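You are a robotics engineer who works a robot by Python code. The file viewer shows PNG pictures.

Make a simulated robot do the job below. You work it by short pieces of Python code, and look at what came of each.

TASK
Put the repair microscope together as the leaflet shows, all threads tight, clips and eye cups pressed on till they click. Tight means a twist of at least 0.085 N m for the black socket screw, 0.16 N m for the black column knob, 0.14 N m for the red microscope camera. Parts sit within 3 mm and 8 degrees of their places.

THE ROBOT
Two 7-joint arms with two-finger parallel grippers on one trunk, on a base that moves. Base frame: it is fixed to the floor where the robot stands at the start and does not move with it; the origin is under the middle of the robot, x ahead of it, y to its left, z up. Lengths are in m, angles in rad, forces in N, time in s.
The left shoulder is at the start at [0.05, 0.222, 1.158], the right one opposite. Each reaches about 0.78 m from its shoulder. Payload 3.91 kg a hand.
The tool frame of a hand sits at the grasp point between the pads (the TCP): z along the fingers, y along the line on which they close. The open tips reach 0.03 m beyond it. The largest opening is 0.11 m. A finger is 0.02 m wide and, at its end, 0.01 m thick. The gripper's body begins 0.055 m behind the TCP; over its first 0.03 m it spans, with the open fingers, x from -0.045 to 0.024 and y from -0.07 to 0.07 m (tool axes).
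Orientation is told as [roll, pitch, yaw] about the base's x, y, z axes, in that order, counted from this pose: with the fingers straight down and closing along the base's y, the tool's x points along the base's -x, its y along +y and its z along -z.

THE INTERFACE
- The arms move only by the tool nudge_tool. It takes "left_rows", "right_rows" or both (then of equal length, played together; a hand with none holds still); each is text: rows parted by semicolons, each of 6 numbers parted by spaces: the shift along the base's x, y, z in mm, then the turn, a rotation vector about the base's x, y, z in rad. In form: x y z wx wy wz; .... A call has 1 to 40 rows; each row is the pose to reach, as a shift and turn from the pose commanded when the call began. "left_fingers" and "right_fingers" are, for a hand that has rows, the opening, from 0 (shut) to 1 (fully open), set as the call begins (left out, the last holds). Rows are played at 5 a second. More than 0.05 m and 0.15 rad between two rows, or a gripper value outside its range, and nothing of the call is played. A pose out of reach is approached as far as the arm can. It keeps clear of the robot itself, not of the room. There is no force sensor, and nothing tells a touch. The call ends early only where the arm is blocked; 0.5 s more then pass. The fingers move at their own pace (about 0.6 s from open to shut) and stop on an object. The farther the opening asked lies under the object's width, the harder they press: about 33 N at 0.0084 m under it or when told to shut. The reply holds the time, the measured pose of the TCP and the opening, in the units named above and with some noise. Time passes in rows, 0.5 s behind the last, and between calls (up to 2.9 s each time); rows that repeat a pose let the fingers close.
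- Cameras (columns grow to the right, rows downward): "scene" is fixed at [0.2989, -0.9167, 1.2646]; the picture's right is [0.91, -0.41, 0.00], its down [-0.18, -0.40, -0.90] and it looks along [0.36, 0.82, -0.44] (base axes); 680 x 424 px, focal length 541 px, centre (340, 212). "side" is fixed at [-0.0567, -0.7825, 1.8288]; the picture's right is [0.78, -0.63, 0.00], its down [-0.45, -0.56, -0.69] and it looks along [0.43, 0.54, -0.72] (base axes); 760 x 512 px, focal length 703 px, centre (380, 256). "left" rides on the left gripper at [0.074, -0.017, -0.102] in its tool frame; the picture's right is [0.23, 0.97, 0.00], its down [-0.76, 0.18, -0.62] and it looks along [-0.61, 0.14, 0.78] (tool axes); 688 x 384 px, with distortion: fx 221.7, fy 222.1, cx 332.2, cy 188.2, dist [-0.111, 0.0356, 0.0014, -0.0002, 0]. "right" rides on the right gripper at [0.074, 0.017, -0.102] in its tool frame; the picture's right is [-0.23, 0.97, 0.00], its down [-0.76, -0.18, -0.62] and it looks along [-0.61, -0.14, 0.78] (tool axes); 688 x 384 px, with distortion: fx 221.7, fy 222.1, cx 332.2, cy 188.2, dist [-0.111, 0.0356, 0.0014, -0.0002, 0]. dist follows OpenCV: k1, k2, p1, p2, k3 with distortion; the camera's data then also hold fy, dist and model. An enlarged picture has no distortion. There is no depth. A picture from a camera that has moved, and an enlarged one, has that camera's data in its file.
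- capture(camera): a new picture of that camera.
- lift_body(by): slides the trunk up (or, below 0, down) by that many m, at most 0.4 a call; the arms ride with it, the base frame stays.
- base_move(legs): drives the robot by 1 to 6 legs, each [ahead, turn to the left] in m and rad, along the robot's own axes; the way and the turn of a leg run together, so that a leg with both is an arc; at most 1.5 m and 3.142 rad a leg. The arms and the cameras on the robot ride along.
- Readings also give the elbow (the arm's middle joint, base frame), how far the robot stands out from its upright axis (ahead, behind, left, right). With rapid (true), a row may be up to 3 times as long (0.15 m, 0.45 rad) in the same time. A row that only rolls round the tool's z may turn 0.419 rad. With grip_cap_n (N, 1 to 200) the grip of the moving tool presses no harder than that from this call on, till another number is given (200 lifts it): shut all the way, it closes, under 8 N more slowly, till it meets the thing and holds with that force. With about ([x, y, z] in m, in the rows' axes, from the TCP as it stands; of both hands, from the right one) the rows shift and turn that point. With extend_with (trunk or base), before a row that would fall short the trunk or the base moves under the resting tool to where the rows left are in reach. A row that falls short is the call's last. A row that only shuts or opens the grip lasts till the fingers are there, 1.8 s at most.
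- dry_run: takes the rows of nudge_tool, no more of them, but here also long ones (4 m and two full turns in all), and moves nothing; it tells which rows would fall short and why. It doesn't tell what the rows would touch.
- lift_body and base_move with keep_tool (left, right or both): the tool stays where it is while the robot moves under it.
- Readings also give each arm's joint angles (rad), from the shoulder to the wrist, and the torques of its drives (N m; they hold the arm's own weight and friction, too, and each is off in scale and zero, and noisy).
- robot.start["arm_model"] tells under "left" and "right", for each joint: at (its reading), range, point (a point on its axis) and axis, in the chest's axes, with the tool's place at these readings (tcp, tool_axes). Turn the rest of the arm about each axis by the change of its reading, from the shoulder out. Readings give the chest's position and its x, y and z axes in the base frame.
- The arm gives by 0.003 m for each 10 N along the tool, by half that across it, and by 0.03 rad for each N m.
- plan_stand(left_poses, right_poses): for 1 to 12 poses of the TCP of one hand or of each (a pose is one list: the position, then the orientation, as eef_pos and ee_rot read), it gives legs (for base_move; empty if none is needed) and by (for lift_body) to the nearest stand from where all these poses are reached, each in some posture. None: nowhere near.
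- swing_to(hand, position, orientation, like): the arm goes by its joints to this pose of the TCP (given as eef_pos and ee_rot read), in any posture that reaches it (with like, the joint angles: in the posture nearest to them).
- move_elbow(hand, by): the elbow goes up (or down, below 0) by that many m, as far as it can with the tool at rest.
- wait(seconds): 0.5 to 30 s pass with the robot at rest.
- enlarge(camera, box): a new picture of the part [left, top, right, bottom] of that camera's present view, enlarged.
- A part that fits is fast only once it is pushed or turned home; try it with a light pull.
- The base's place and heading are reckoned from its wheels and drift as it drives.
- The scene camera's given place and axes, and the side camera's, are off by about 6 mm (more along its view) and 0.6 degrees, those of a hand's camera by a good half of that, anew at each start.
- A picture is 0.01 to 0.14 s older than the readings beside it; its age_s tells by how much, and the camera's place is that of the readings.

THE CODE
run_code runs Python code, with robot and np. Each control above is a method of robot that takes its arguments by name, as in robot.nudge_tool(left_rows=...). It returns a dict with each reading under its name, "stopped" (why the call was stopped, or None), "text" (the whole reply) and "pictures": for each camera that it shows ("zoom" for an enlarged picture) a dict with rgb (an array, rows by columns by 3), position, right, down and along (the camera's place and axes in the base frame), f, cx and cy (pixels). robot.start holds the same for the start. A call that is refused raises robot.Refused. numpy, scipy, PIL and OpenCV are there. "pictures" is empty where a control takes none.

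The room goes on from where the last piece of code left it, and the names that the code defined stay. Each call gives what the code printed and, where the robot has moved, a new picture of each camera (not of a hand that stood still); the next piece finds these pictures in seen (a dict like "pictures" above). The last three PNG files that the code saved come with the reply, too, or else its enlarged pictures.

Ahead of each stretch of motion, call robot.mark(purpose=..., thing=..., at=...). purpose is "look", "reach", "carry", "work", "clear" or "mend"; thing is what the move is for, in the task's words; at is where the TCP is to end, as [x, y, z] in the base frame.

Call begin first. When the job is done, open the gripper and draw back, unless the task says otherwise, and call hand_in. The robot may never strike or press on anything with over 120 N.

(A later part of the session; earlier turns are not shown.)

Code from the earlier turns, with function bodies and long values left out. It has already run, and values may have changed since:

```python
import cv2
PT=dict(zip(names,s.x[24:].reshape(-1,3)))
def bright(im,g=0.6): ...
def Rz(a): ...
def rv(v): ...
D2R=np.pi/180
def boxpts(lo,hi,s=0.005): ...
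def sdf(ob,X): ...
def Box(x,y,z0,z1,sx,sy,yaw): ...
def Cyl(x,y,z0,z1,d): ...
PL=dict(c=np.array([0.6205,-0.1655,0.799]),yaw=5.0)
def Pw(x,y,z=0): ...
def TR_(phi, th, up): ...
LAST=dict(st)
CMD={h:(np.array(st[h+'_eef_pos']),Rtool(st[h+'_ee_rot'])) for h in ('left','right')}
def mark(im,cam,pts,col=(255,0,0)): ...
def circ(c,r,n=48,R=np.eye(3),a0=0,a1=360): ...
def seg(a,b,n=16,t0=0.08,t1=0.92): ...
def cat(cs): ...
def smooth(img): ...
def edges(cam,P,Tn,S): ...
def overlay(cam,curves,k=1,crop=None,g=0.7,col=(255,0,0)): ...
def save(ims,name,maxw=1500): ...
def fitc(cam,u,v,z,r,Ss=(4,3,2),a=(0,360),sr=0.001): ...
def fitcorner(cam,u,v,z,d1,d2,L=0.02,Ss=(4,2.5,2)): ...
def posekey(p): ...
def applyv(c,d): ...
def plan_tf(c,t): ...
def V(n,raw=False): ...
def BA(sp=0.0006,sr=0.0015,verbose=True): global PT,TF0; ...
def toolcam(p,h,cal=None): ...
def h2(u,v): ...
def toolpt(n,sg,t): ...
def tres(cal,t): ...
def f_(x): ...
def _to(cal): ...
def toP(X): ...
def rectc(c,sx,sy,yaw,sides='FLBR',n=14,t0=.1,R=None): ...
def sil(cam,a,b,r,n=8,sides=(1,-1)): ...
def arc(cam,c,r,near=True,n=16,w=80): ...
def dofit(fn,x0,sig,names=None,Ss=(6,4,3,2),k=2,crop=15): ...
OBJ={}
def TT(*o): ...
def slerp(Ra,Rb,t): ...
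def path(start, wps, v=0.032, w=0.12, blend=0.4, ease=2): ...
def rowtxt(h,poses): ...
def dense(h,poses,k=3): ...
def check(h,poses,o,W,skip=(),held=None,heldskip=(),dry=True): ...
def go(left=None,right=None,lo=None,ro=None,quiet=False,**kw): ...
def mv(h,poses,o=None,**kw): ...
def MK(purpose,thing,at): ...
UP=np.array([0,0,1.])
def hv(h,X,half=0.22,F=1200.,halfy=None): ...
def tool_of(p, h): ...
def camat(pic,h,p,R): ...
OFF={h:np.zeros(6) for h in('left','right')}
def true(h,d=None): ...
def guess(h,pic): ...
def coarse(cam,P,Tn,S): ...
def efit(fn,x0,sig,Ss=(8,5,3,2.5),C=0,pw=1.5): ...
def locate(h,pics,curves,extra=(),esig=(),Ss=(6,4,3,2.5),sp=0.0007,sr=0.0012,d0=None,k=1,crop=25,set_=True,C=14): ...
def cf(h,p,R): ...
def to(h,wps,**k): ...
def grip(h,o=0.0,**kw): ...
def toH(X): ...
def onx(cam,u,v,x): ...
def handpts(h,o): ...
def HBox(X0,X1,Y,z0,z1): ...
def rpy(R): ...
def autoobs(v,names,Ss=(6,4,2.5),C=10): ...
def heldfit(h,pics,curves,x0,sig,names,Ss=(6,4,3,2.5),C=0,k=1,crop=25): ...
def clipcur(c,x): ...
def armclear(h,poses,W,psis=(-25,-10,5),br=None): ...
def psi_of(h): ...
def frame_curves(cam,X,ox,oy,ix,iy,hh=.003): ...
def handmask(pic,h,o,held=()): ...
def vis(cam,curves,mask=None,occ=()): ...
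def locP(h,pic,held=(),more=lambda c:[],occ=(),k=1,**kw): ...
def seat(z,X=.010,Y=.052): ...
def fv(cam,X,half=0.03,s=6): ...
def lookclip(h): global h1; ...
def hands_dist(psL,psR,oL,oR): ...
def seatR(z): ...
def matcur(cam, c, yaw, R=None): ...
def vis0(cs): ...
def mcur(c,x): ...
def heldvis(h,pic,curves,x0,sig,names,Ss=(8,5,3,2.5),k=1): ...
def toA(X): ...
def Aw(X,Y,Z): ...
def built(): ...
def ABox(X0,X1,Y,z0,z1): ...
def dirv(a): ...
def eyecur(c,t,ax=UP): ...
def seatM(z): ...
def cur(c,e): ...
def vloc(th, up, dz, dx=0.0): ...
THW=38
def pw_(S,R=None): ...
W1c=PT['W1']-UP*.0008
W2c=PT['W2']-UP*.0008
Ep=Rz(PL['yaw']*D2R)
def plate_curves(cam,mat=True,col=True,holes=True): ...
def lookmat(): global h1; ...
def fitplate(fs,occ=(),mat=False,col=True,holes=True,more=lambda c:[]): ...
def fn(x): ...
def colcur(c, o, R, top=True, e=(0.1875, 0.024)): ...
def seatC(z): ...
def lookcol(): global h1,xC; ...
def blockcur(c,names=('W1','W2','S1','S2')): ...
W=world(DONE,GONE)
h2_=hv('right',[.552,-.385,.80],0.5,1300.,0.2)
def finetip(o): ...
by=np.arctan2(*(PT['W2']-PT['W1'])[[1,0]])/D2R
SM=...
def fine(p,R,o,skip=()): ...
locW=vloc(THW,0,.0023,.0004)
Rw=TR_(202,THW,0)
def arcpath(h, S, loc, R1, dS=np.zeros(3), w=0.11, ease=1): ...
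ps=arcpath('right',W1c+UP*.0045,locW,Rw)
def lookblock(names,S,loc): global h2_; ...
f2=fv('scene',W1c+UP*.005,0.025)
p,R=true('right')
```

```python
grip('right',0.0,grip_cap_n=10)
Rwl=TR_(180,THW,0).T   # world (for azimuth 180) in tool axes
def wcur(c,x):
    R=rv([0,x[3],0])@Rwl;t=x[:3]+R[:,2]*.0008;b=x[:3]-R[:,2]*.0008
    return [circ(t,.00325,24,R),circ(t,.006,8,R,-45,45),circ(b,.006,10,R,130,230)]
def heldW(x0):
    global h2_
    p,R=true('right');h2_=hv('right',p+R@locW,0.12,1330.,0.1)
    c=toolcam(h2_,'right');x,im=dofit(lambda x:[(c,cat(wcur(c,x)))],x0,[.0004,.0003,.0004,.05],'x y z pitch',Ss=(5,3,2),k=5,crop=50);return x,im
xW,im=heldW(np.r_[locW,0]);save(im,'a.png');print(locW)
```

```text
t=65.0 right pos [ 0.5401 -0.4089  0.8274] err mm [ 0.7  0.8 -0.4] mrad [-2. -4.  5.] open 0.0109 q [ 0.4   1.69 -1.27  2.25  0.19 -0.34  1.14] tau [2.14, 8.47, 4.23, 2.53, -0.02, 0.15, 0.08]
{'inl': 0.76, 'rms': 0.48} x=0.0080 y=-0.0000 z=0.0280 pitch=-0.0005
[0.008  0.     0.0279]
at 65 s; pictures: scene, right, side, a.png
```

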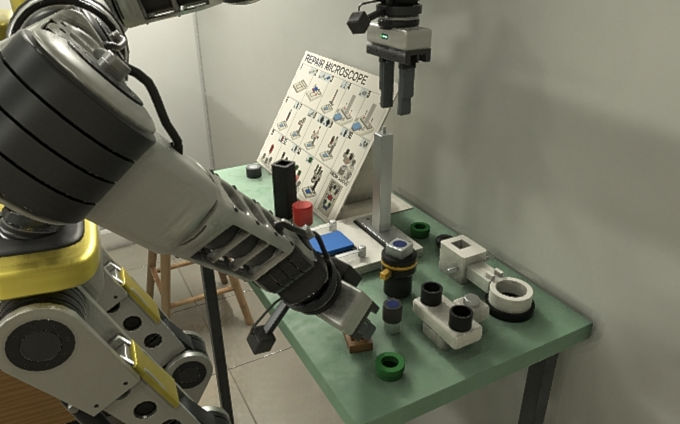

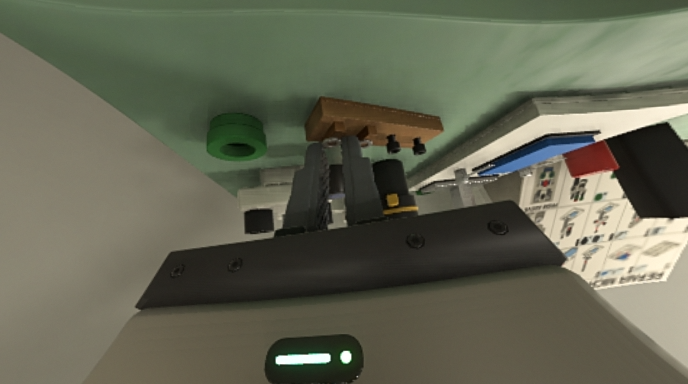

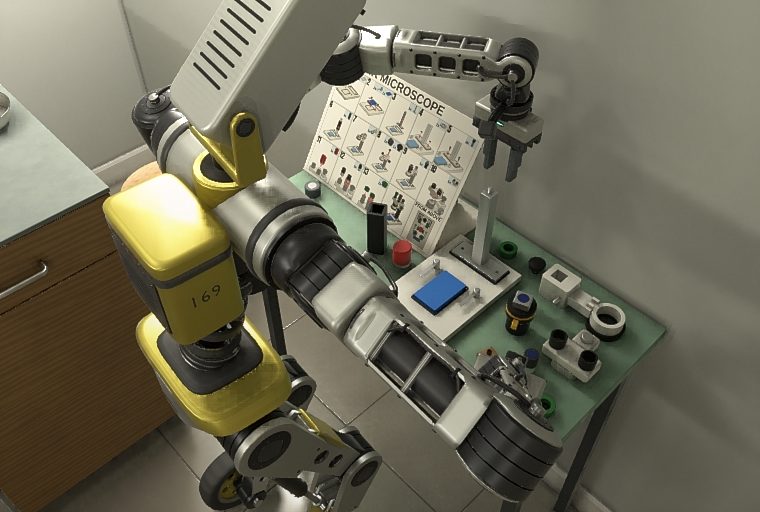

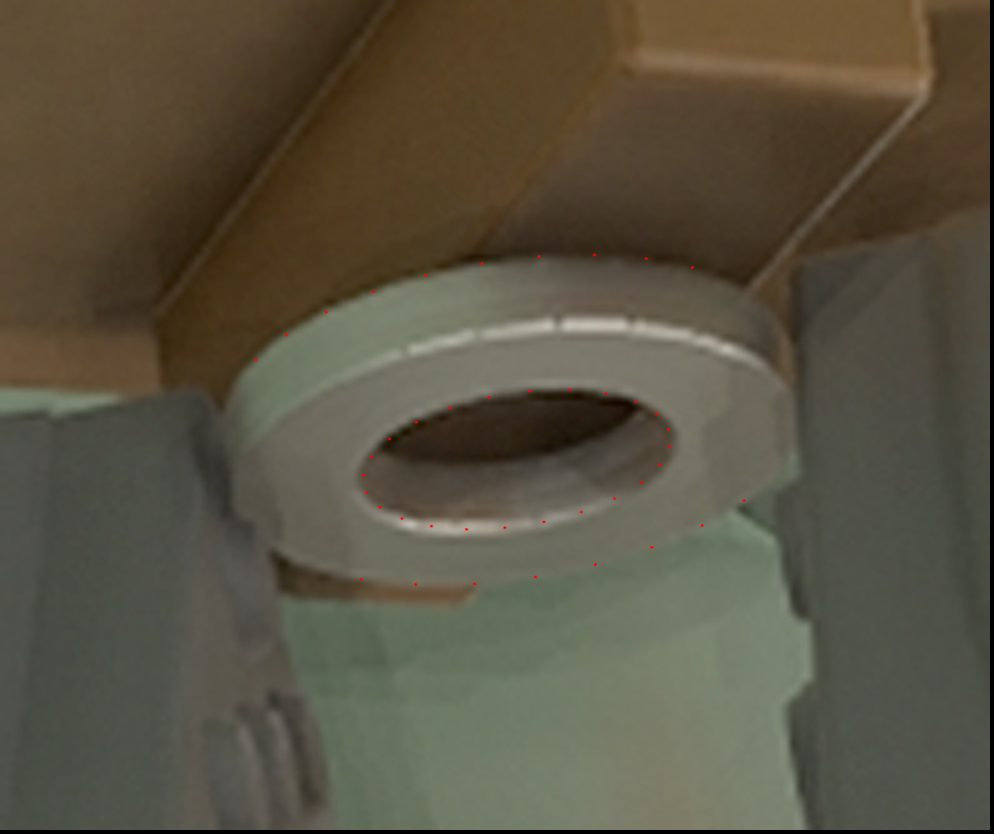

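```python
def spath(h,loc,wps,v=0.03,w=0.11,**k):
    # path of the held point loc; wps in true base coordinates
    p0,R0_=CMD[h];Q=[]
    for S,R in wps: p1,R1=cf(h,np.asarray(S)-R@loc,R);Q.append((p1+R1@loc,R1))
    return [(p-R@loc,R) for p,R in path((p0+R0_@loc,R0_),Q,v=v,w=w,**k)]
FOOTZ=.0083
HL=Pw(.08,.045,FOOTZ);HRr=Pw(.08,-.045,FOOTZ)
Rw2=TR_(184,THW,0);OFF['right']=np.array([0,.0005,-.0009,-.001,-.001,0])
ps=spath('right',locW,[(W1c+UP*.05,Rw),(np.array([.60,-.19,.865]),TR_(190,THW,0)),(HL+Ep@[-.04,-.003,.04],Rw2),(HL+UP*.02,Rw2),(HL+UP*.006,Rw2)],v=.03)
check('right',ps,.011,W,skip=['block']);armclear('right',ps,W);hands_dist([CMD['left']],ps,.04,.011)
MK('carry','first washer',HL-Rw2@locW)
r=mv('right',ps);print(r['right_elbow'],psi_of('right'))
```

```text
right 17 rows; hand clearance (np.float64(11.1), 'body', 'A_column') at row 16.0; every row is in reach
arm {-25: ((72, 'A_column', 15), (0.01, 4, 6)), -10: ((72, 'A_column', 15), (0.01, 4, 6)), 5: ((72, 'A_column', 15), (0.01, 4, 6))}
hand to hand mm 79 row 15
t=68.7 right pos [ 0.6926 -0.1176  0.8385] err mm [ 2.1  1.4 -0.5] mrad [-1. -5.  4.] open 0.0108 q [ 0.74  0.4  -1.19  1.84  0.22 -1.46  1.14] tau [8.67, 0.12, 5.04, 4.7, -0.47, 0.33, 0.13]
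[0.4637, -0.395, 0.9531] -22
at 69 s; pictures: scene, right, side
```

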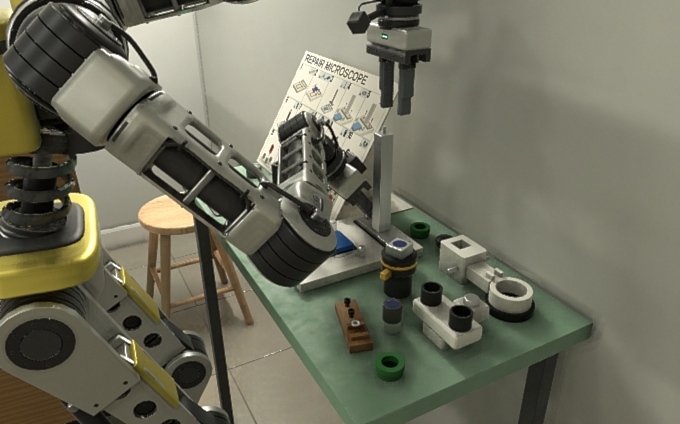

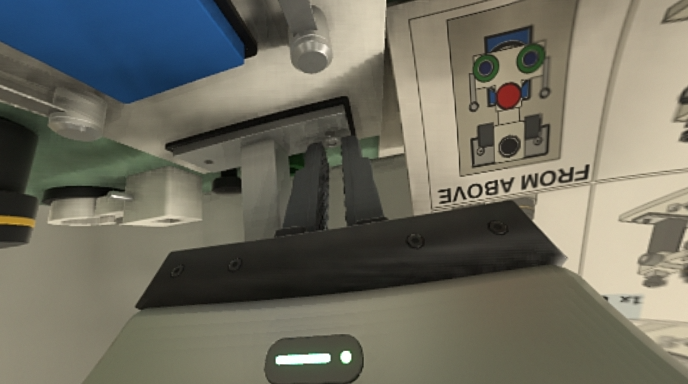

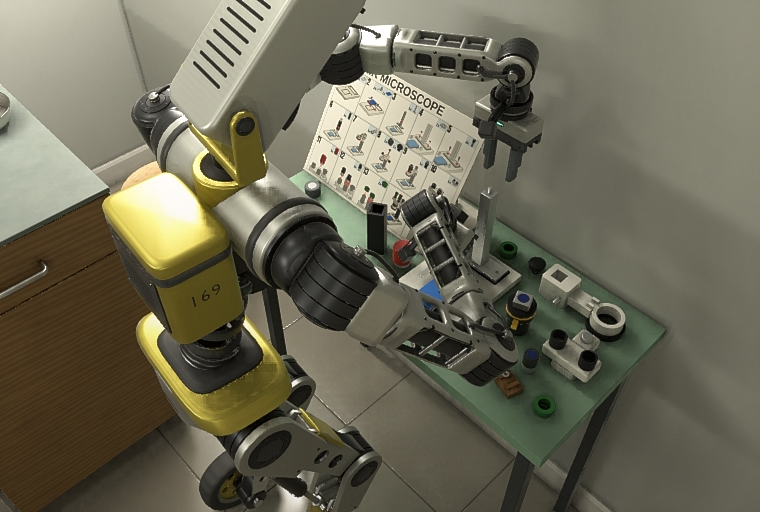

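```python
def footcur(c,holes=(1,-1)):
    o=Pw(.08,0,FOOTZ);R=Rz(PL['yaw']*D2R)
    return [circ(o+R@[0,s_*.045,0],.0034,20) for s_ in holes]+[rectc(o-UP*.0002,.0398,.1138,0,'B',24,.03,R=R),rectc(Pw(.08,0,0),.0479,.122,0,'F',24,R=R)]+\
      [seg(Pw(.068+.0003,s_*.0118,.012),Pw(.068+.0003,s_*.0118,.05),8) for s_ in(-1,)]+[rectc(Pw(-.035,0,.0102),.0898,.0558,0,'B',16,R=R)]+[circ(Pw(.01,s_*.052,.0181),.005,16) for s_ in(1,)]
def lookfoot(loc,S,holes=(1,-1),held=()):
    global h2_
    h2_=hv('right',Pw(.05,.03*np.sign(toP(S)[1]),.01),0.62,1100.,0.36)
    p,R=true('right',guess('right',h2_));c=camat(h2_,'right',p,R);cu=vis(c,footcur(c,holes),handmask(h2_,'right',LAST['right_opening'],held),[W['A_column']])
    e,im=locate('right',h2_,lambda c,e:[cu],crop=60,C=10);p,R=true('right');print('part - seat, plate axes',Ep.T@(p+R@loc-S)*1000);return im
im=lookfoot(locW,HL+UP*.0008);xW,im2=heldW(xW);save(im+[cv2.resize(im2[0],None,fx=.5,fy=.5)],'a.png')
h1=hv('left',HL,0.12,1330.,0.1);f2=fv('scene',HL,0.025)
save([cv2.resize(bright(h1['rgb']),None,fx=3,fy=3,interpolation=cv2.INTER_CUBIC),cv2.resize(bright(f2['rgb']),None,fx=3,fy=3,interpolation=cv2.INTER_CUBIC)],'b.png',1700)
```

```text
right offset mm [ 0.85  0.72 -0.66] mrad [-2.  -3.2  3.7] (readings [ 1.4  0.7 -0.3 -2.7 -4.   4.9] ) {'inl': 0.41, 'rms': 0.61} 
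part - seat, plate axes [0.9212 0.1534 5.4587]
{'inl': 0.81, 'rms': 0.42} x=0.0080 y=-0.0000 z=0.0279 pitch=0.0006
at 69 s; pictures: a.png, b.png
```

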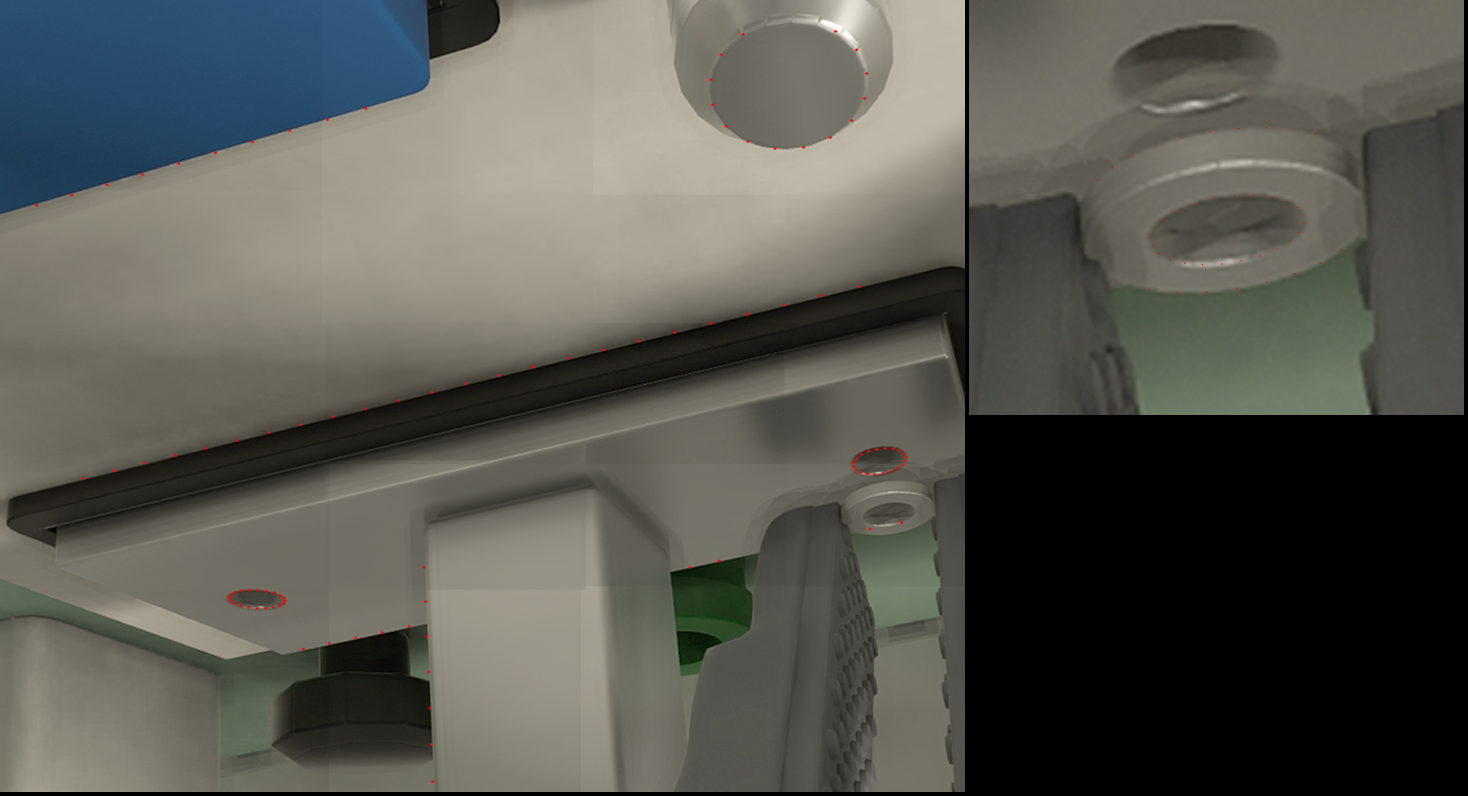

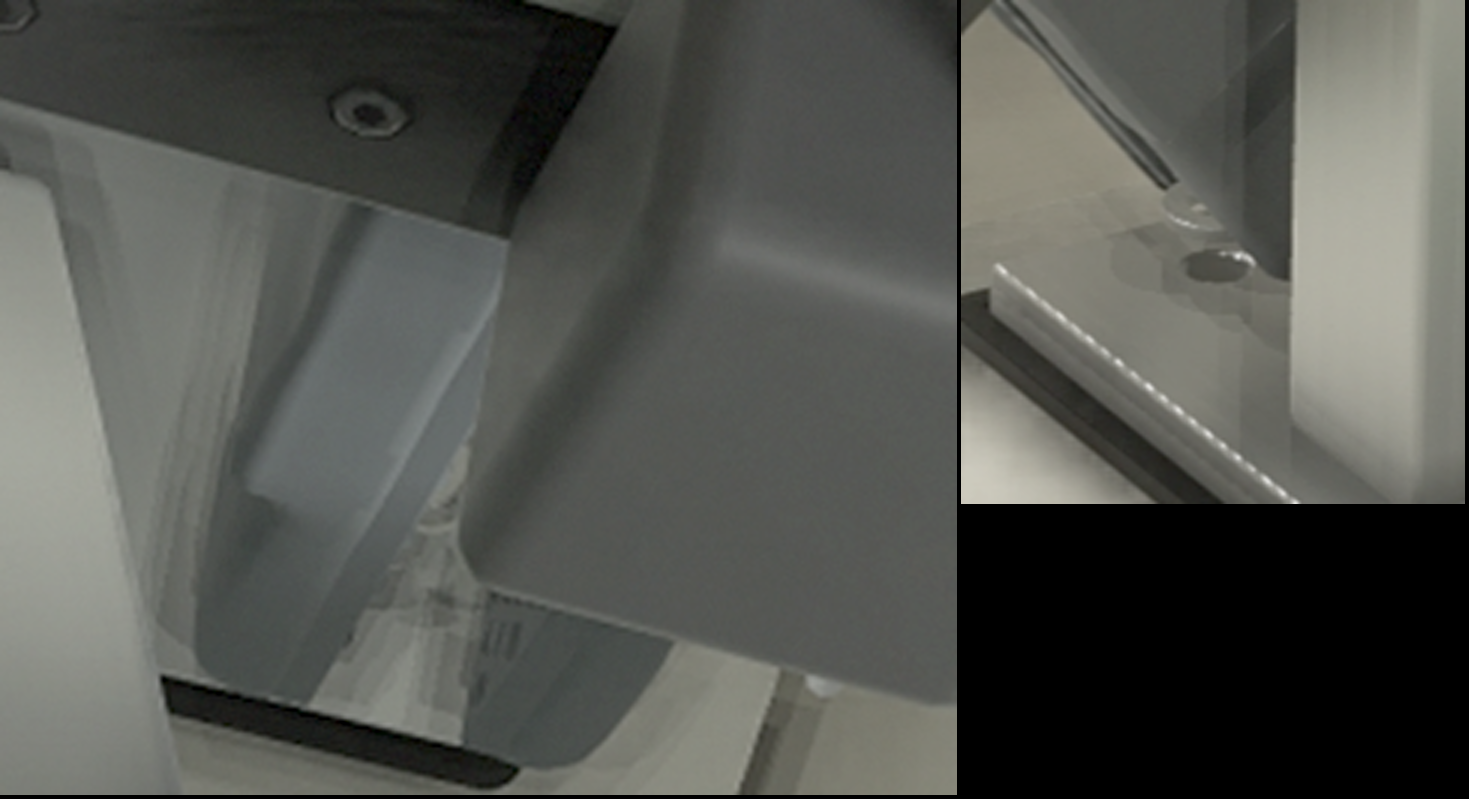

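```python
mv('right',[cf('right',pw_(HL+UP*(.0008+z)+Ep@[.0001,0,0],Rw2),Rw2) for z in(.004,.0025,.0014)])
im=lookfoot(locW,HL+UP*.0008);save(im,'a.png');f2=fv('scene',HL,0.02)
save(overlay(f2,[circ(HL+UP*.0028,.006,24),circ(HL,.0034,16)],5),'b.png')
```

```text
t=69.6 right pos [ 0.6903 -0.1192  0.8356] err mm [ 0.5 -0.   0.6] mrad [ 3. -1.  2.] open 0.0108 q [ 0.73  0.4  -1.19  1.84  0.22 -1.46  1.15] tau [8.05, -0.17, 4.63, 4.35, -0.25, 0.14, 0.13]
right offset mm [ 0.42  0.59 -0.02] mrad [ 1.2 -0.   0.2] (readings [ 0.5 -0.1  0.9  0.8 -0.7  1.1] ) {'inl': 0.47, 'rms': 0.38} 
part - seat, plate axes [-0.4189 -0.0319  2.0161]
at 70 s; pictures: scene, right, side, a.png, b.png
```

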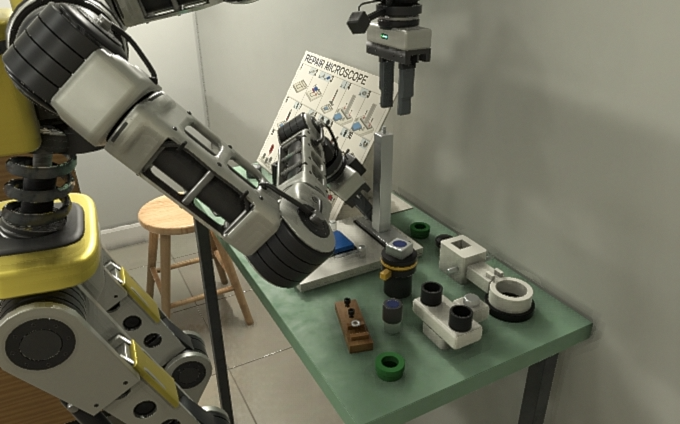

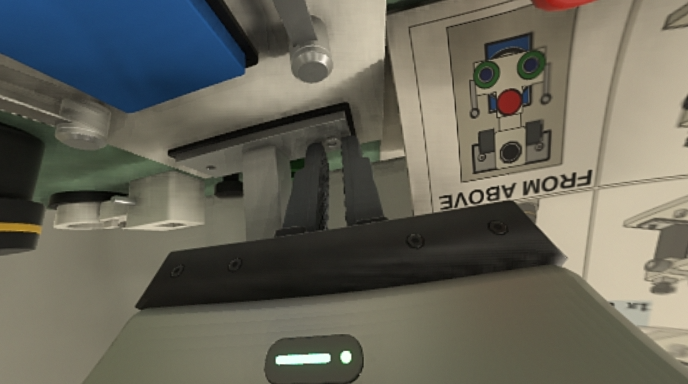

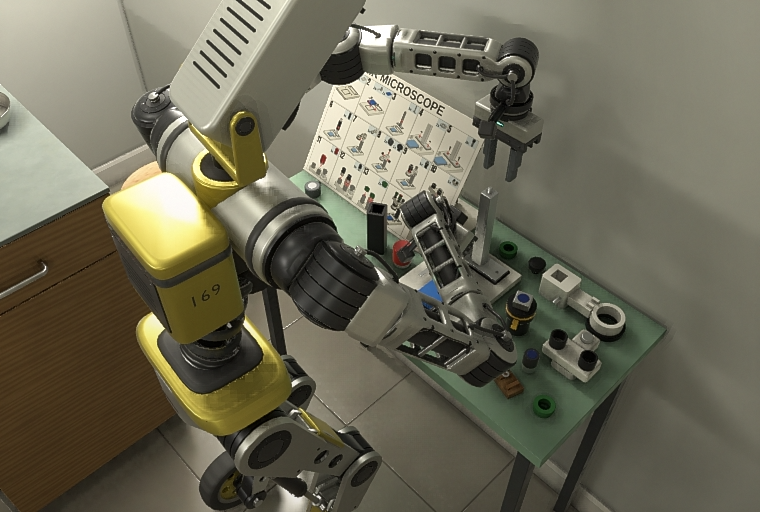

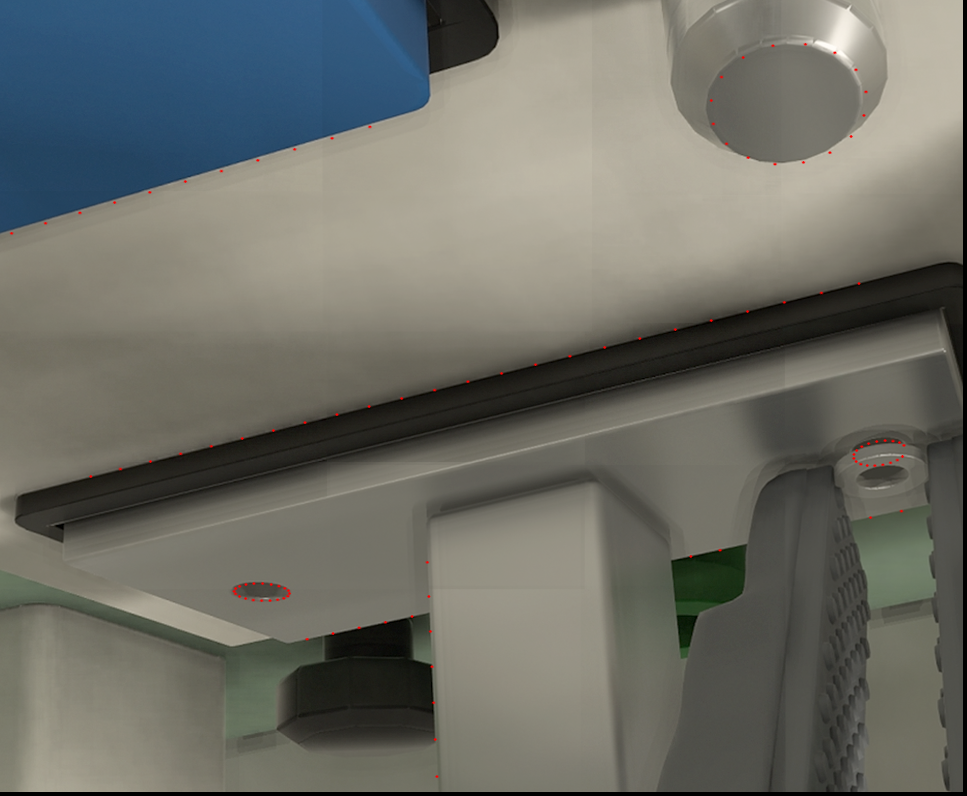

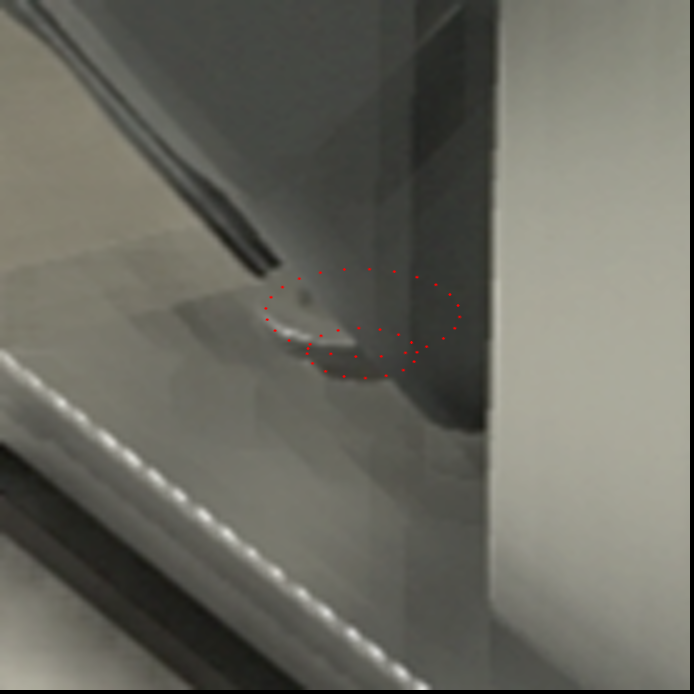

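```python
p0,Rk=CMD['right'];mv('right',[(p0+Ep@[.0003,0,-.0007],Rk)])
MK('clear','first washer',CMD['right'][0]+UP*.02)
grip('right',.0165)
im=lookfoot(locW,HL+UP*.0008)
def washer_on(H,pic,h='right'):
    p,R=true(h);c=camat(pic,h,p,R)
    def fn(x):
        t=H+Ep@[x[0],x[1],.0016];return [(c,cat([circ(t,.00325,24),arc(c,t,.006,False,10,50),arc(c,t-UP*.0016,.006,True,10,50)]))]
    return dofit(fn,[0,0],[.001,.001],'dX dY',Ss=(6,4,2),k=4,crop=40)
x,im2=washer_on(HL,h2_);save(im2,'a.png')
f2=fv('scene',HL,0.02);save(overlay(f2,[circ(HL+UP*.0016,.006,24)],5),'b.png')
```

```text
t=70.0 right pos [ 0.6903 -0.1192  0.8356] err mm [ 0.2 -0.   1.3] mrad [ 3. -1.  2.] open 0.0108 q [ 0.73  0.4  -1.19  1.84  0.22 -1.46  1.15] tau [6.97, -0.37, 4.11, 3.31, -0.07, 0.24, 0.14]
t=71.1 right pos [ 0.6899 -0.1193  0.8355] err mm [-0.2 -0.1  1.2] mrad [-0. -8.  4.] open 0.0172 q [ 0.72  0.4  -1.19  1.84  0.21 -1.45  1.15] tau [7.25, -0.13, 3.95, 3.55, 0.16, -0.05, 0.13]
right offset mm [-0.09  0.62  0.47] mrad [-0.6 -5.9  4.1] (readings [-0.3  0.4  0.7 -0.7 -6.7  5. ] ) {'inl': 0.54, 'rms': 0.54} 
part - seat, plate axes [-0.4698  0.0154  1.8682]
{'inl': 0.91, 'rms': 0.35} dX=-0.0012 dY=0.0003
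at 71 s; pictures: scene, right, side, a.png, b.png
```

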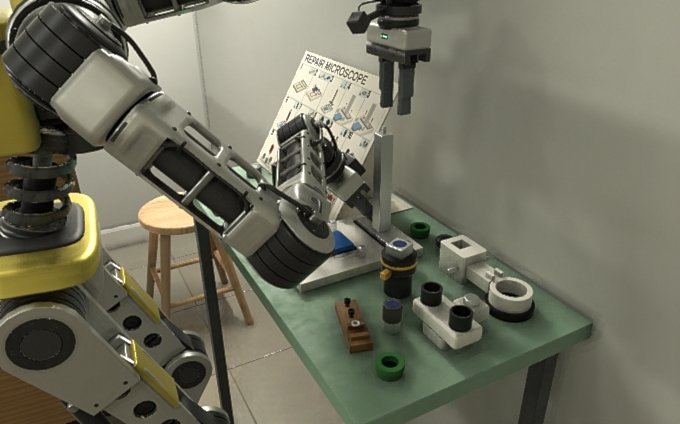

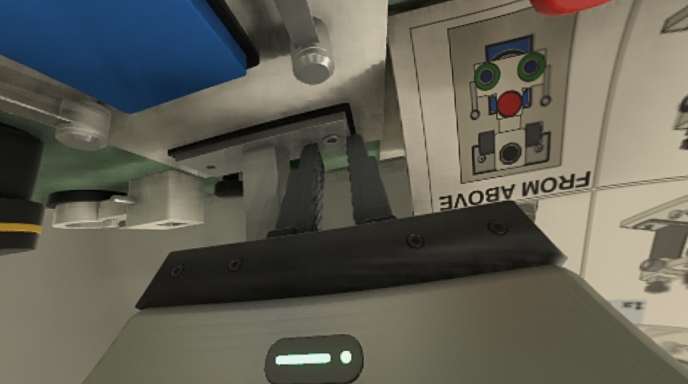

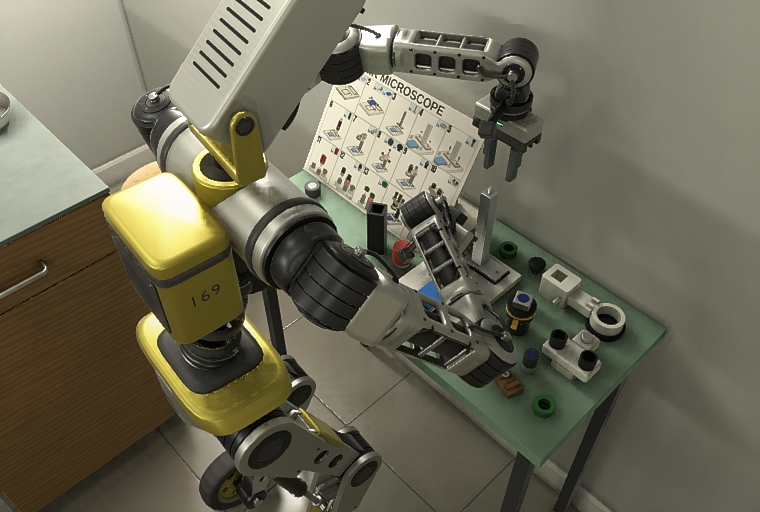

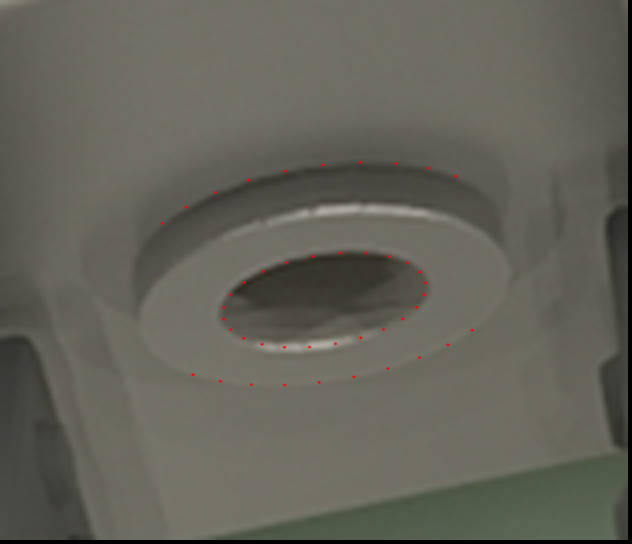

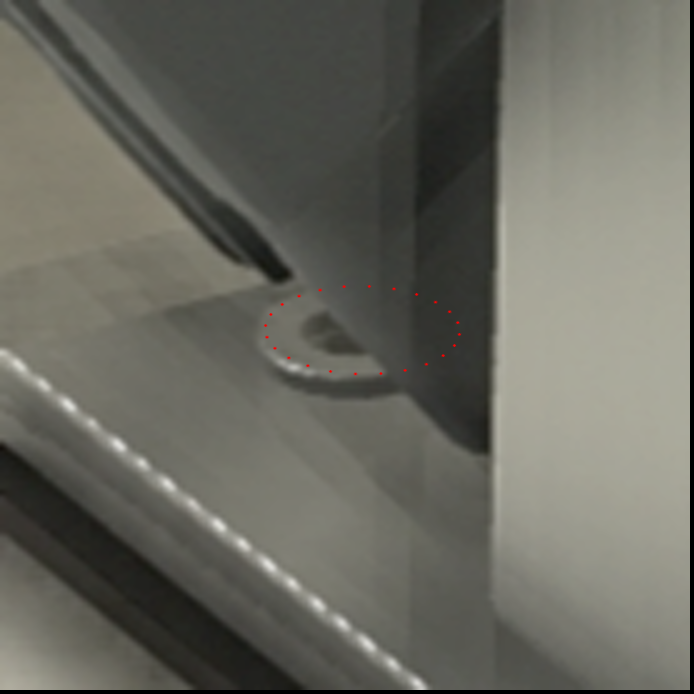

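```python
def vloc(th,up,dz,dx=0.0):
    R=TR_(180,th,up);corner=np.array([(-1 if up else 1)*.010,0,.030]);return corner+R.T@np.array([dx,0,dz])
def finetip(o):
    f=boxpts([-.010,o/2,.018],[.010,o/2+.0103,.030],.0006);return np.vstack([f,f*[1,-1,1]])
locW=vloc(THW,0,.0025,.0004);print(locW)
for phi in (170,203,208,212):
    R=TR_(phi,THW,0);print(phi,fine(pw_(W2c,R),R,.0155,['W1']),fine(pw_(W2c,R),R,.011,['W1'])['r2'])
Rw=TR_(206,THW,0);OFF['right']=np.array([0,-.0002,-.0011,-.002,-.001,0])
ps=spath('right',locW,[(HL+UP*.02+Ep@[-.004,0,0],Rw2),(HL+Ep@[-.045,-.004,.045],Rw2),(np.array([.59,-.22,.865]),TR_(195,THW,0)),(W2c+UP*.045+[0,.01,0],Rw),(W2c+UP*.007,Rw)],v=.032)
check('right',ps,.0165,W,skip=['block'])
MK('reach','second washer',pw_(W2c))
mv('right',ps)
lookblock(('W2','S1','S2'),W2c,locW)
def lefttop(H,what='washer'):
    global h1
    h1=hv('left',Pw(.05,0,.008),0.3,1330.,0.22)
    p,R=true('left',guess('left',h1));c=camat(h1,'left',p,R)
    cs=frame_curves(c,.0801,.0479,.122,.0412,.1153)[::2]+[circ(Pw(.01,s_*.052,.0181),.005,16) for s_ in(1,-1)]+[rectc(Pw(0,0,0),.23,.16,PL['yaw'],'LBR',30,.02)]
    cu=vis(c,cs,None,[W['A_column'],W['A_foot']]);e,im=locate('left',h1,lambda c,e:[cu]);p,R=true('left');return camat(h1,'left',p,R),im
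c,im=lefttop(HL)
def fn(x): t=HL+Ep@[x[0],x[1],.0016];return [(c,cat([circ(t,.00325,24),circ(t,.006,24)]))]
x,im2=dofit(fn,[0,0],[.001,.001],'dX dY',Ss=(5,3,2),k=6,crop=20)
def fn(x): return [(c,circ(HRr+Ep@[x[0],x[1],0],.0034,24))]
x,im3=dofit(fn,[0,0],[.001,.001],'holeR dX dY'[6:],Ss=(5,3,2),k=6,crop=20);save(im+im2+im3,'b.png')
```

```text
[0.0081 0.     0.0283]
170 {'W2': 1.8, 'r1': 1.6, 'r2': 4.4, 'S1': 2.2, 'S2': 28.2} 2.1
203 {'W2': 1.8, 'r1': 3.5, 'r2': 1.7, 'S1': 0.7, 'S2': 23.4} 0.2
208 {'W2': 1.8, 'r1': 4.2, 'r2': 1.2, 'S1': 1.4, 'S2': 23.1} 0.0
212 {'W2': 1.8, 'r1': 4.8, 'r2': 0.8, 'S1': 2.1, 'S2': 23.2} -0.3
right 14 rows; hand clearance (np.float64(7.8), 'tip', 'scr1') at row 14.0; every row is in reach
t=74.3 right pos [ 0.5435 -0.3867  0.8349] err mm [-0.4  1.3 -0. ] mrad [ 2. -1. -1.] open 0.0172 q [ 0.38  1.66 -1.21  2.28  0.33 -0.37  0.97] tau [2.34, 7.81, 4.53, 2.95, -0.03, 0.26, 0.11]
right offset mm [ 0.17 -0.31 -1.38] mrad [ 0.8 -0.9 -1. ] (readings [-0.5  0.4 -0.   0.4 -0.8 -0.2] ) {'inl': 0.68, 'rms': 0.58} 
grip point - part [ 0.1746 -0.0413  6.7362]
left offset mm [ 1.12 -0.84  0.52] mrad [1.2 4.9 5.2] (readings [ 1.4 -1.3  2.   0.9  4.7  5.3] ) {'inl': 0.83, 'rms': 0.33} 
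{'inl': 0.92, 'rms': 0.42} dX=-0.0007 dY=0.0003
{'inl': 0.62, 'rms': 0.47} dX=0.0003 dY=-0.0003
at 74 s; pictures: scene, right, side, a.png, b.png
```

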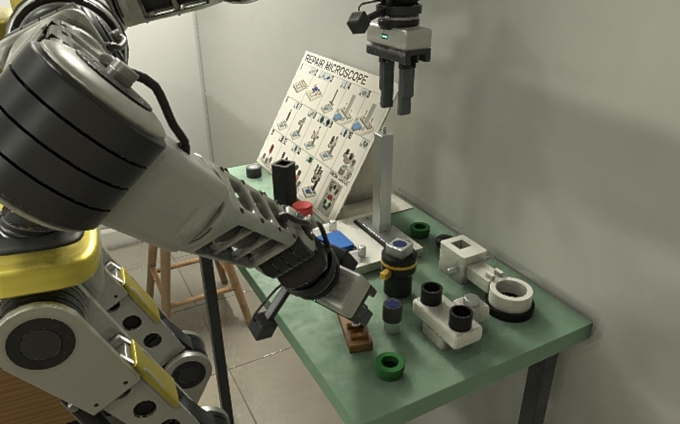

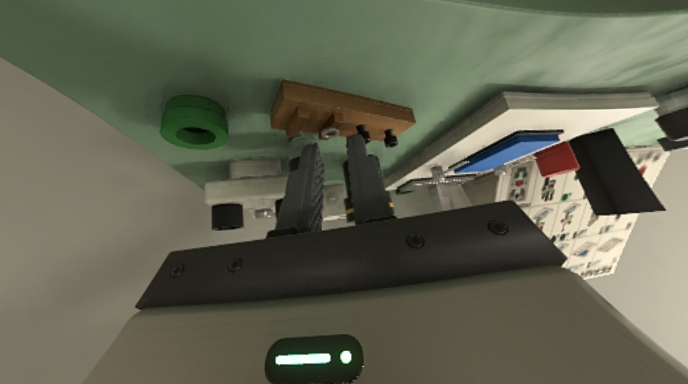

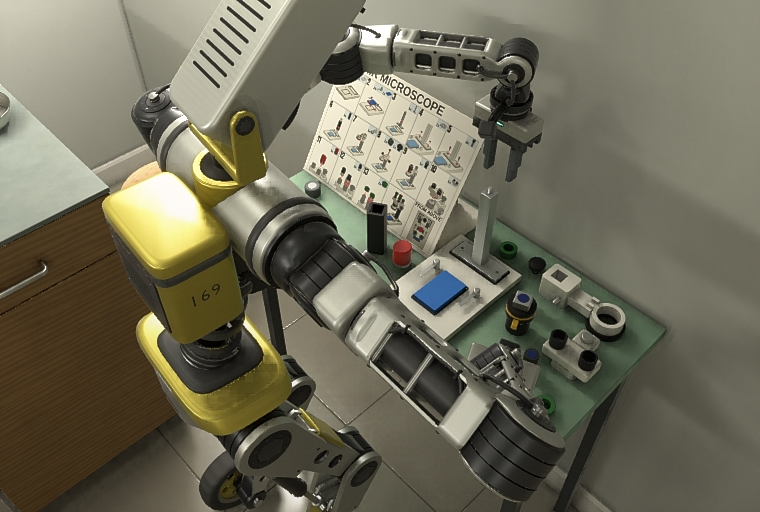

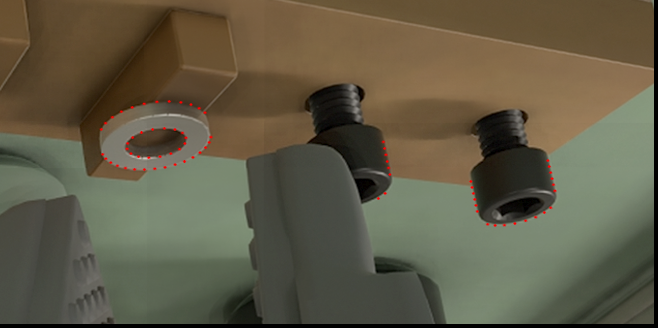

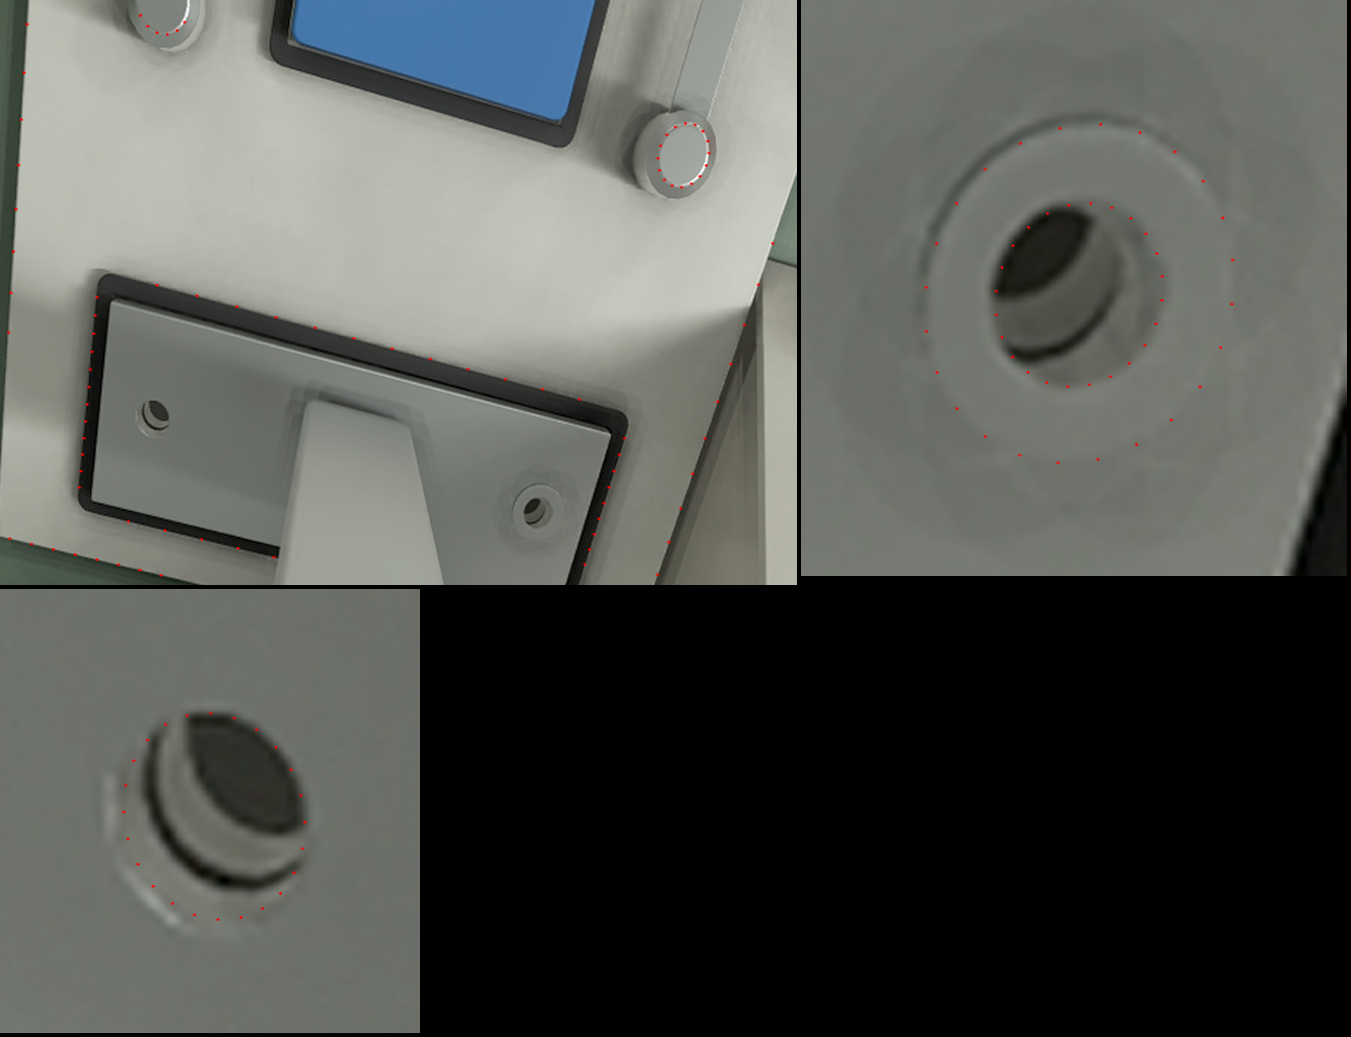

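```python
Rw=TR_(204,THW,0);side_=-Rw[:,1]*.0011
print(fine(pw_(W2c+side_),Rw,.0172,['W1']))
mv('right',[cf('right',pw_(W2c+UP*z+side_),Rw) for z in(.005,.003,.001,0)])
lookblock(('W2','S2'),W2c,locW)
```

```text
{'W2': 1.5, 'r1': 2.2, 'r2': 1.6, 'S1': 0.9, 'S2': 23.5}
t=75.3 right pos [ 0.5447 -0.3888  0.8283] err mm [ 0.7 -0.2  0.1] mrad [4. 1. 3.] open 0.0172 q [ 0.39  1.64 -1.23  2.27  0.26 -0.39  1.04] tau [2.24, 7.65, 4.44, 2.82, -0.11, 0.34, 0.1]
right offset mm [ 0.62 -1.01 -0.93] mrad [1.9 1.3 3.5] (readings [ 0.3 -0.5  0.3  1.5  1.5  4.1] ) {'inl': 0.75, 'rms': 0.5} 
grip point - part [ 0.8175 -1.6327  0.4307]
at 75 s; pictures: scene, right, side, a.png
```

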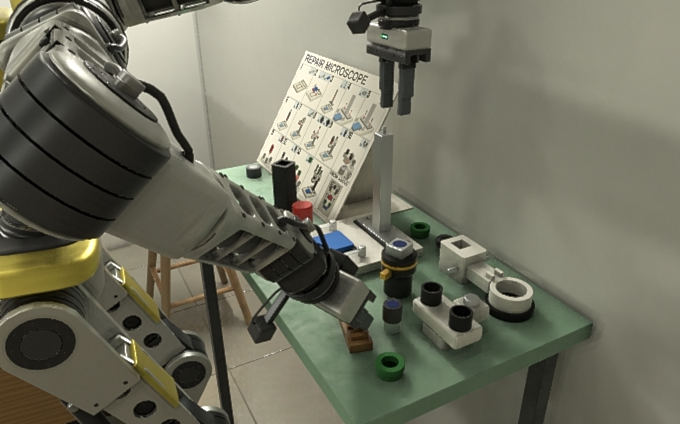

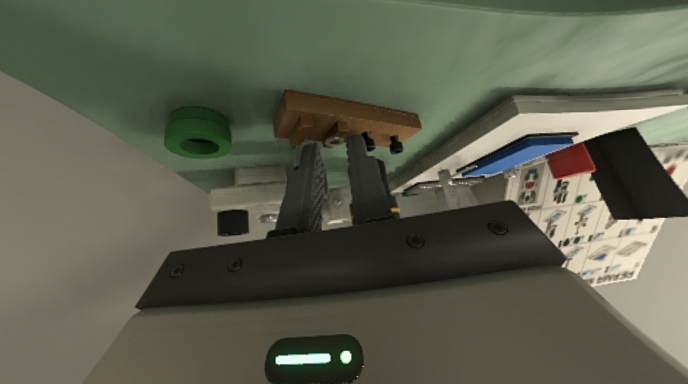

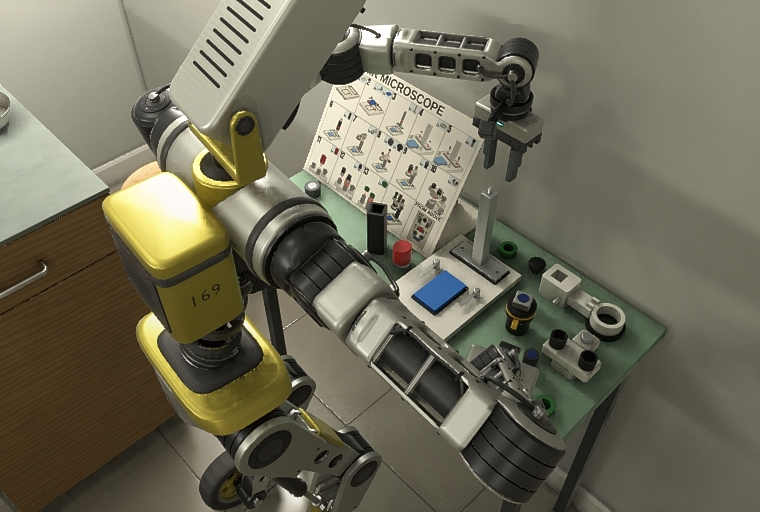

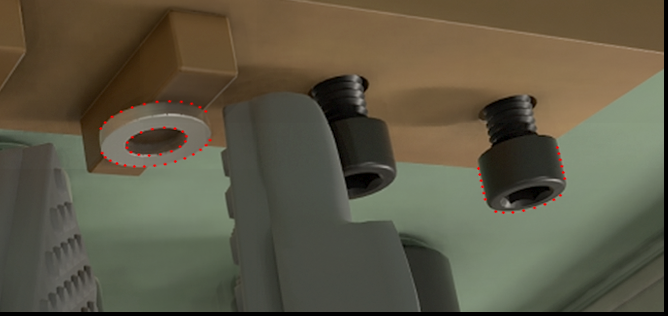

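```python
p0,Rk=CMD['right'];mv('right',[(p0+Rw[:,1]*.0009-UP*.0002,Rk)])
lookblock(('W2','S2'),W2c,locW)
p,R=true('right');err=R.T@(p+R@locW-W2c);print(err*1000)
if abs(err[1])<.0008:
    grip('right',0.0);xW,im=heldW(np.r_[locW,0]);save(im,'b.png')
```

```text
t=76.0 right pos [ 0.5437 -0.3874  0.8288] err mm [0.  0.3 0.8] mrad [4. 1. 5.] open 0.0172 q [ 0.39  1.63 -1.23  2.27  0.26 -0.4   1.05] tau [2.16, 7.76, 4.33, 2.7, -0.14, 0.36, 0.14]
right offset mm [ 0.68 -0.28 -1.39] mrad [ 2.4 -0.3  4.2] (readings [ 0.3  0.5 -0.   2.  -0.2  4.9] ) {'inl': 0.68, 'rms': 0.44} 
grip point - part [ 0.5494 -0.0604 -0.2096]
[-0.2462 -0.2815  0.4578]
t=76.7 right pos [ 0.5437 -0.3874  0.829 ] err mm [0.  0.3 1. ] mrad [ 4. -3.  5.] open 0.0105 q [ 0.39  1.63 -1.23  2.27  0.25 -0.4   1.05] tau [2.52, 8.37, 4.18, 2.99, -0.06, 0.28, 0.12]
{'inl': 0.43, 'rms': 0.42} x=0.0079 y=0.0003 z=0.0282 pitch=-0.0110
at 77 s; pictures: scene, right, side, a.png, b.png
```

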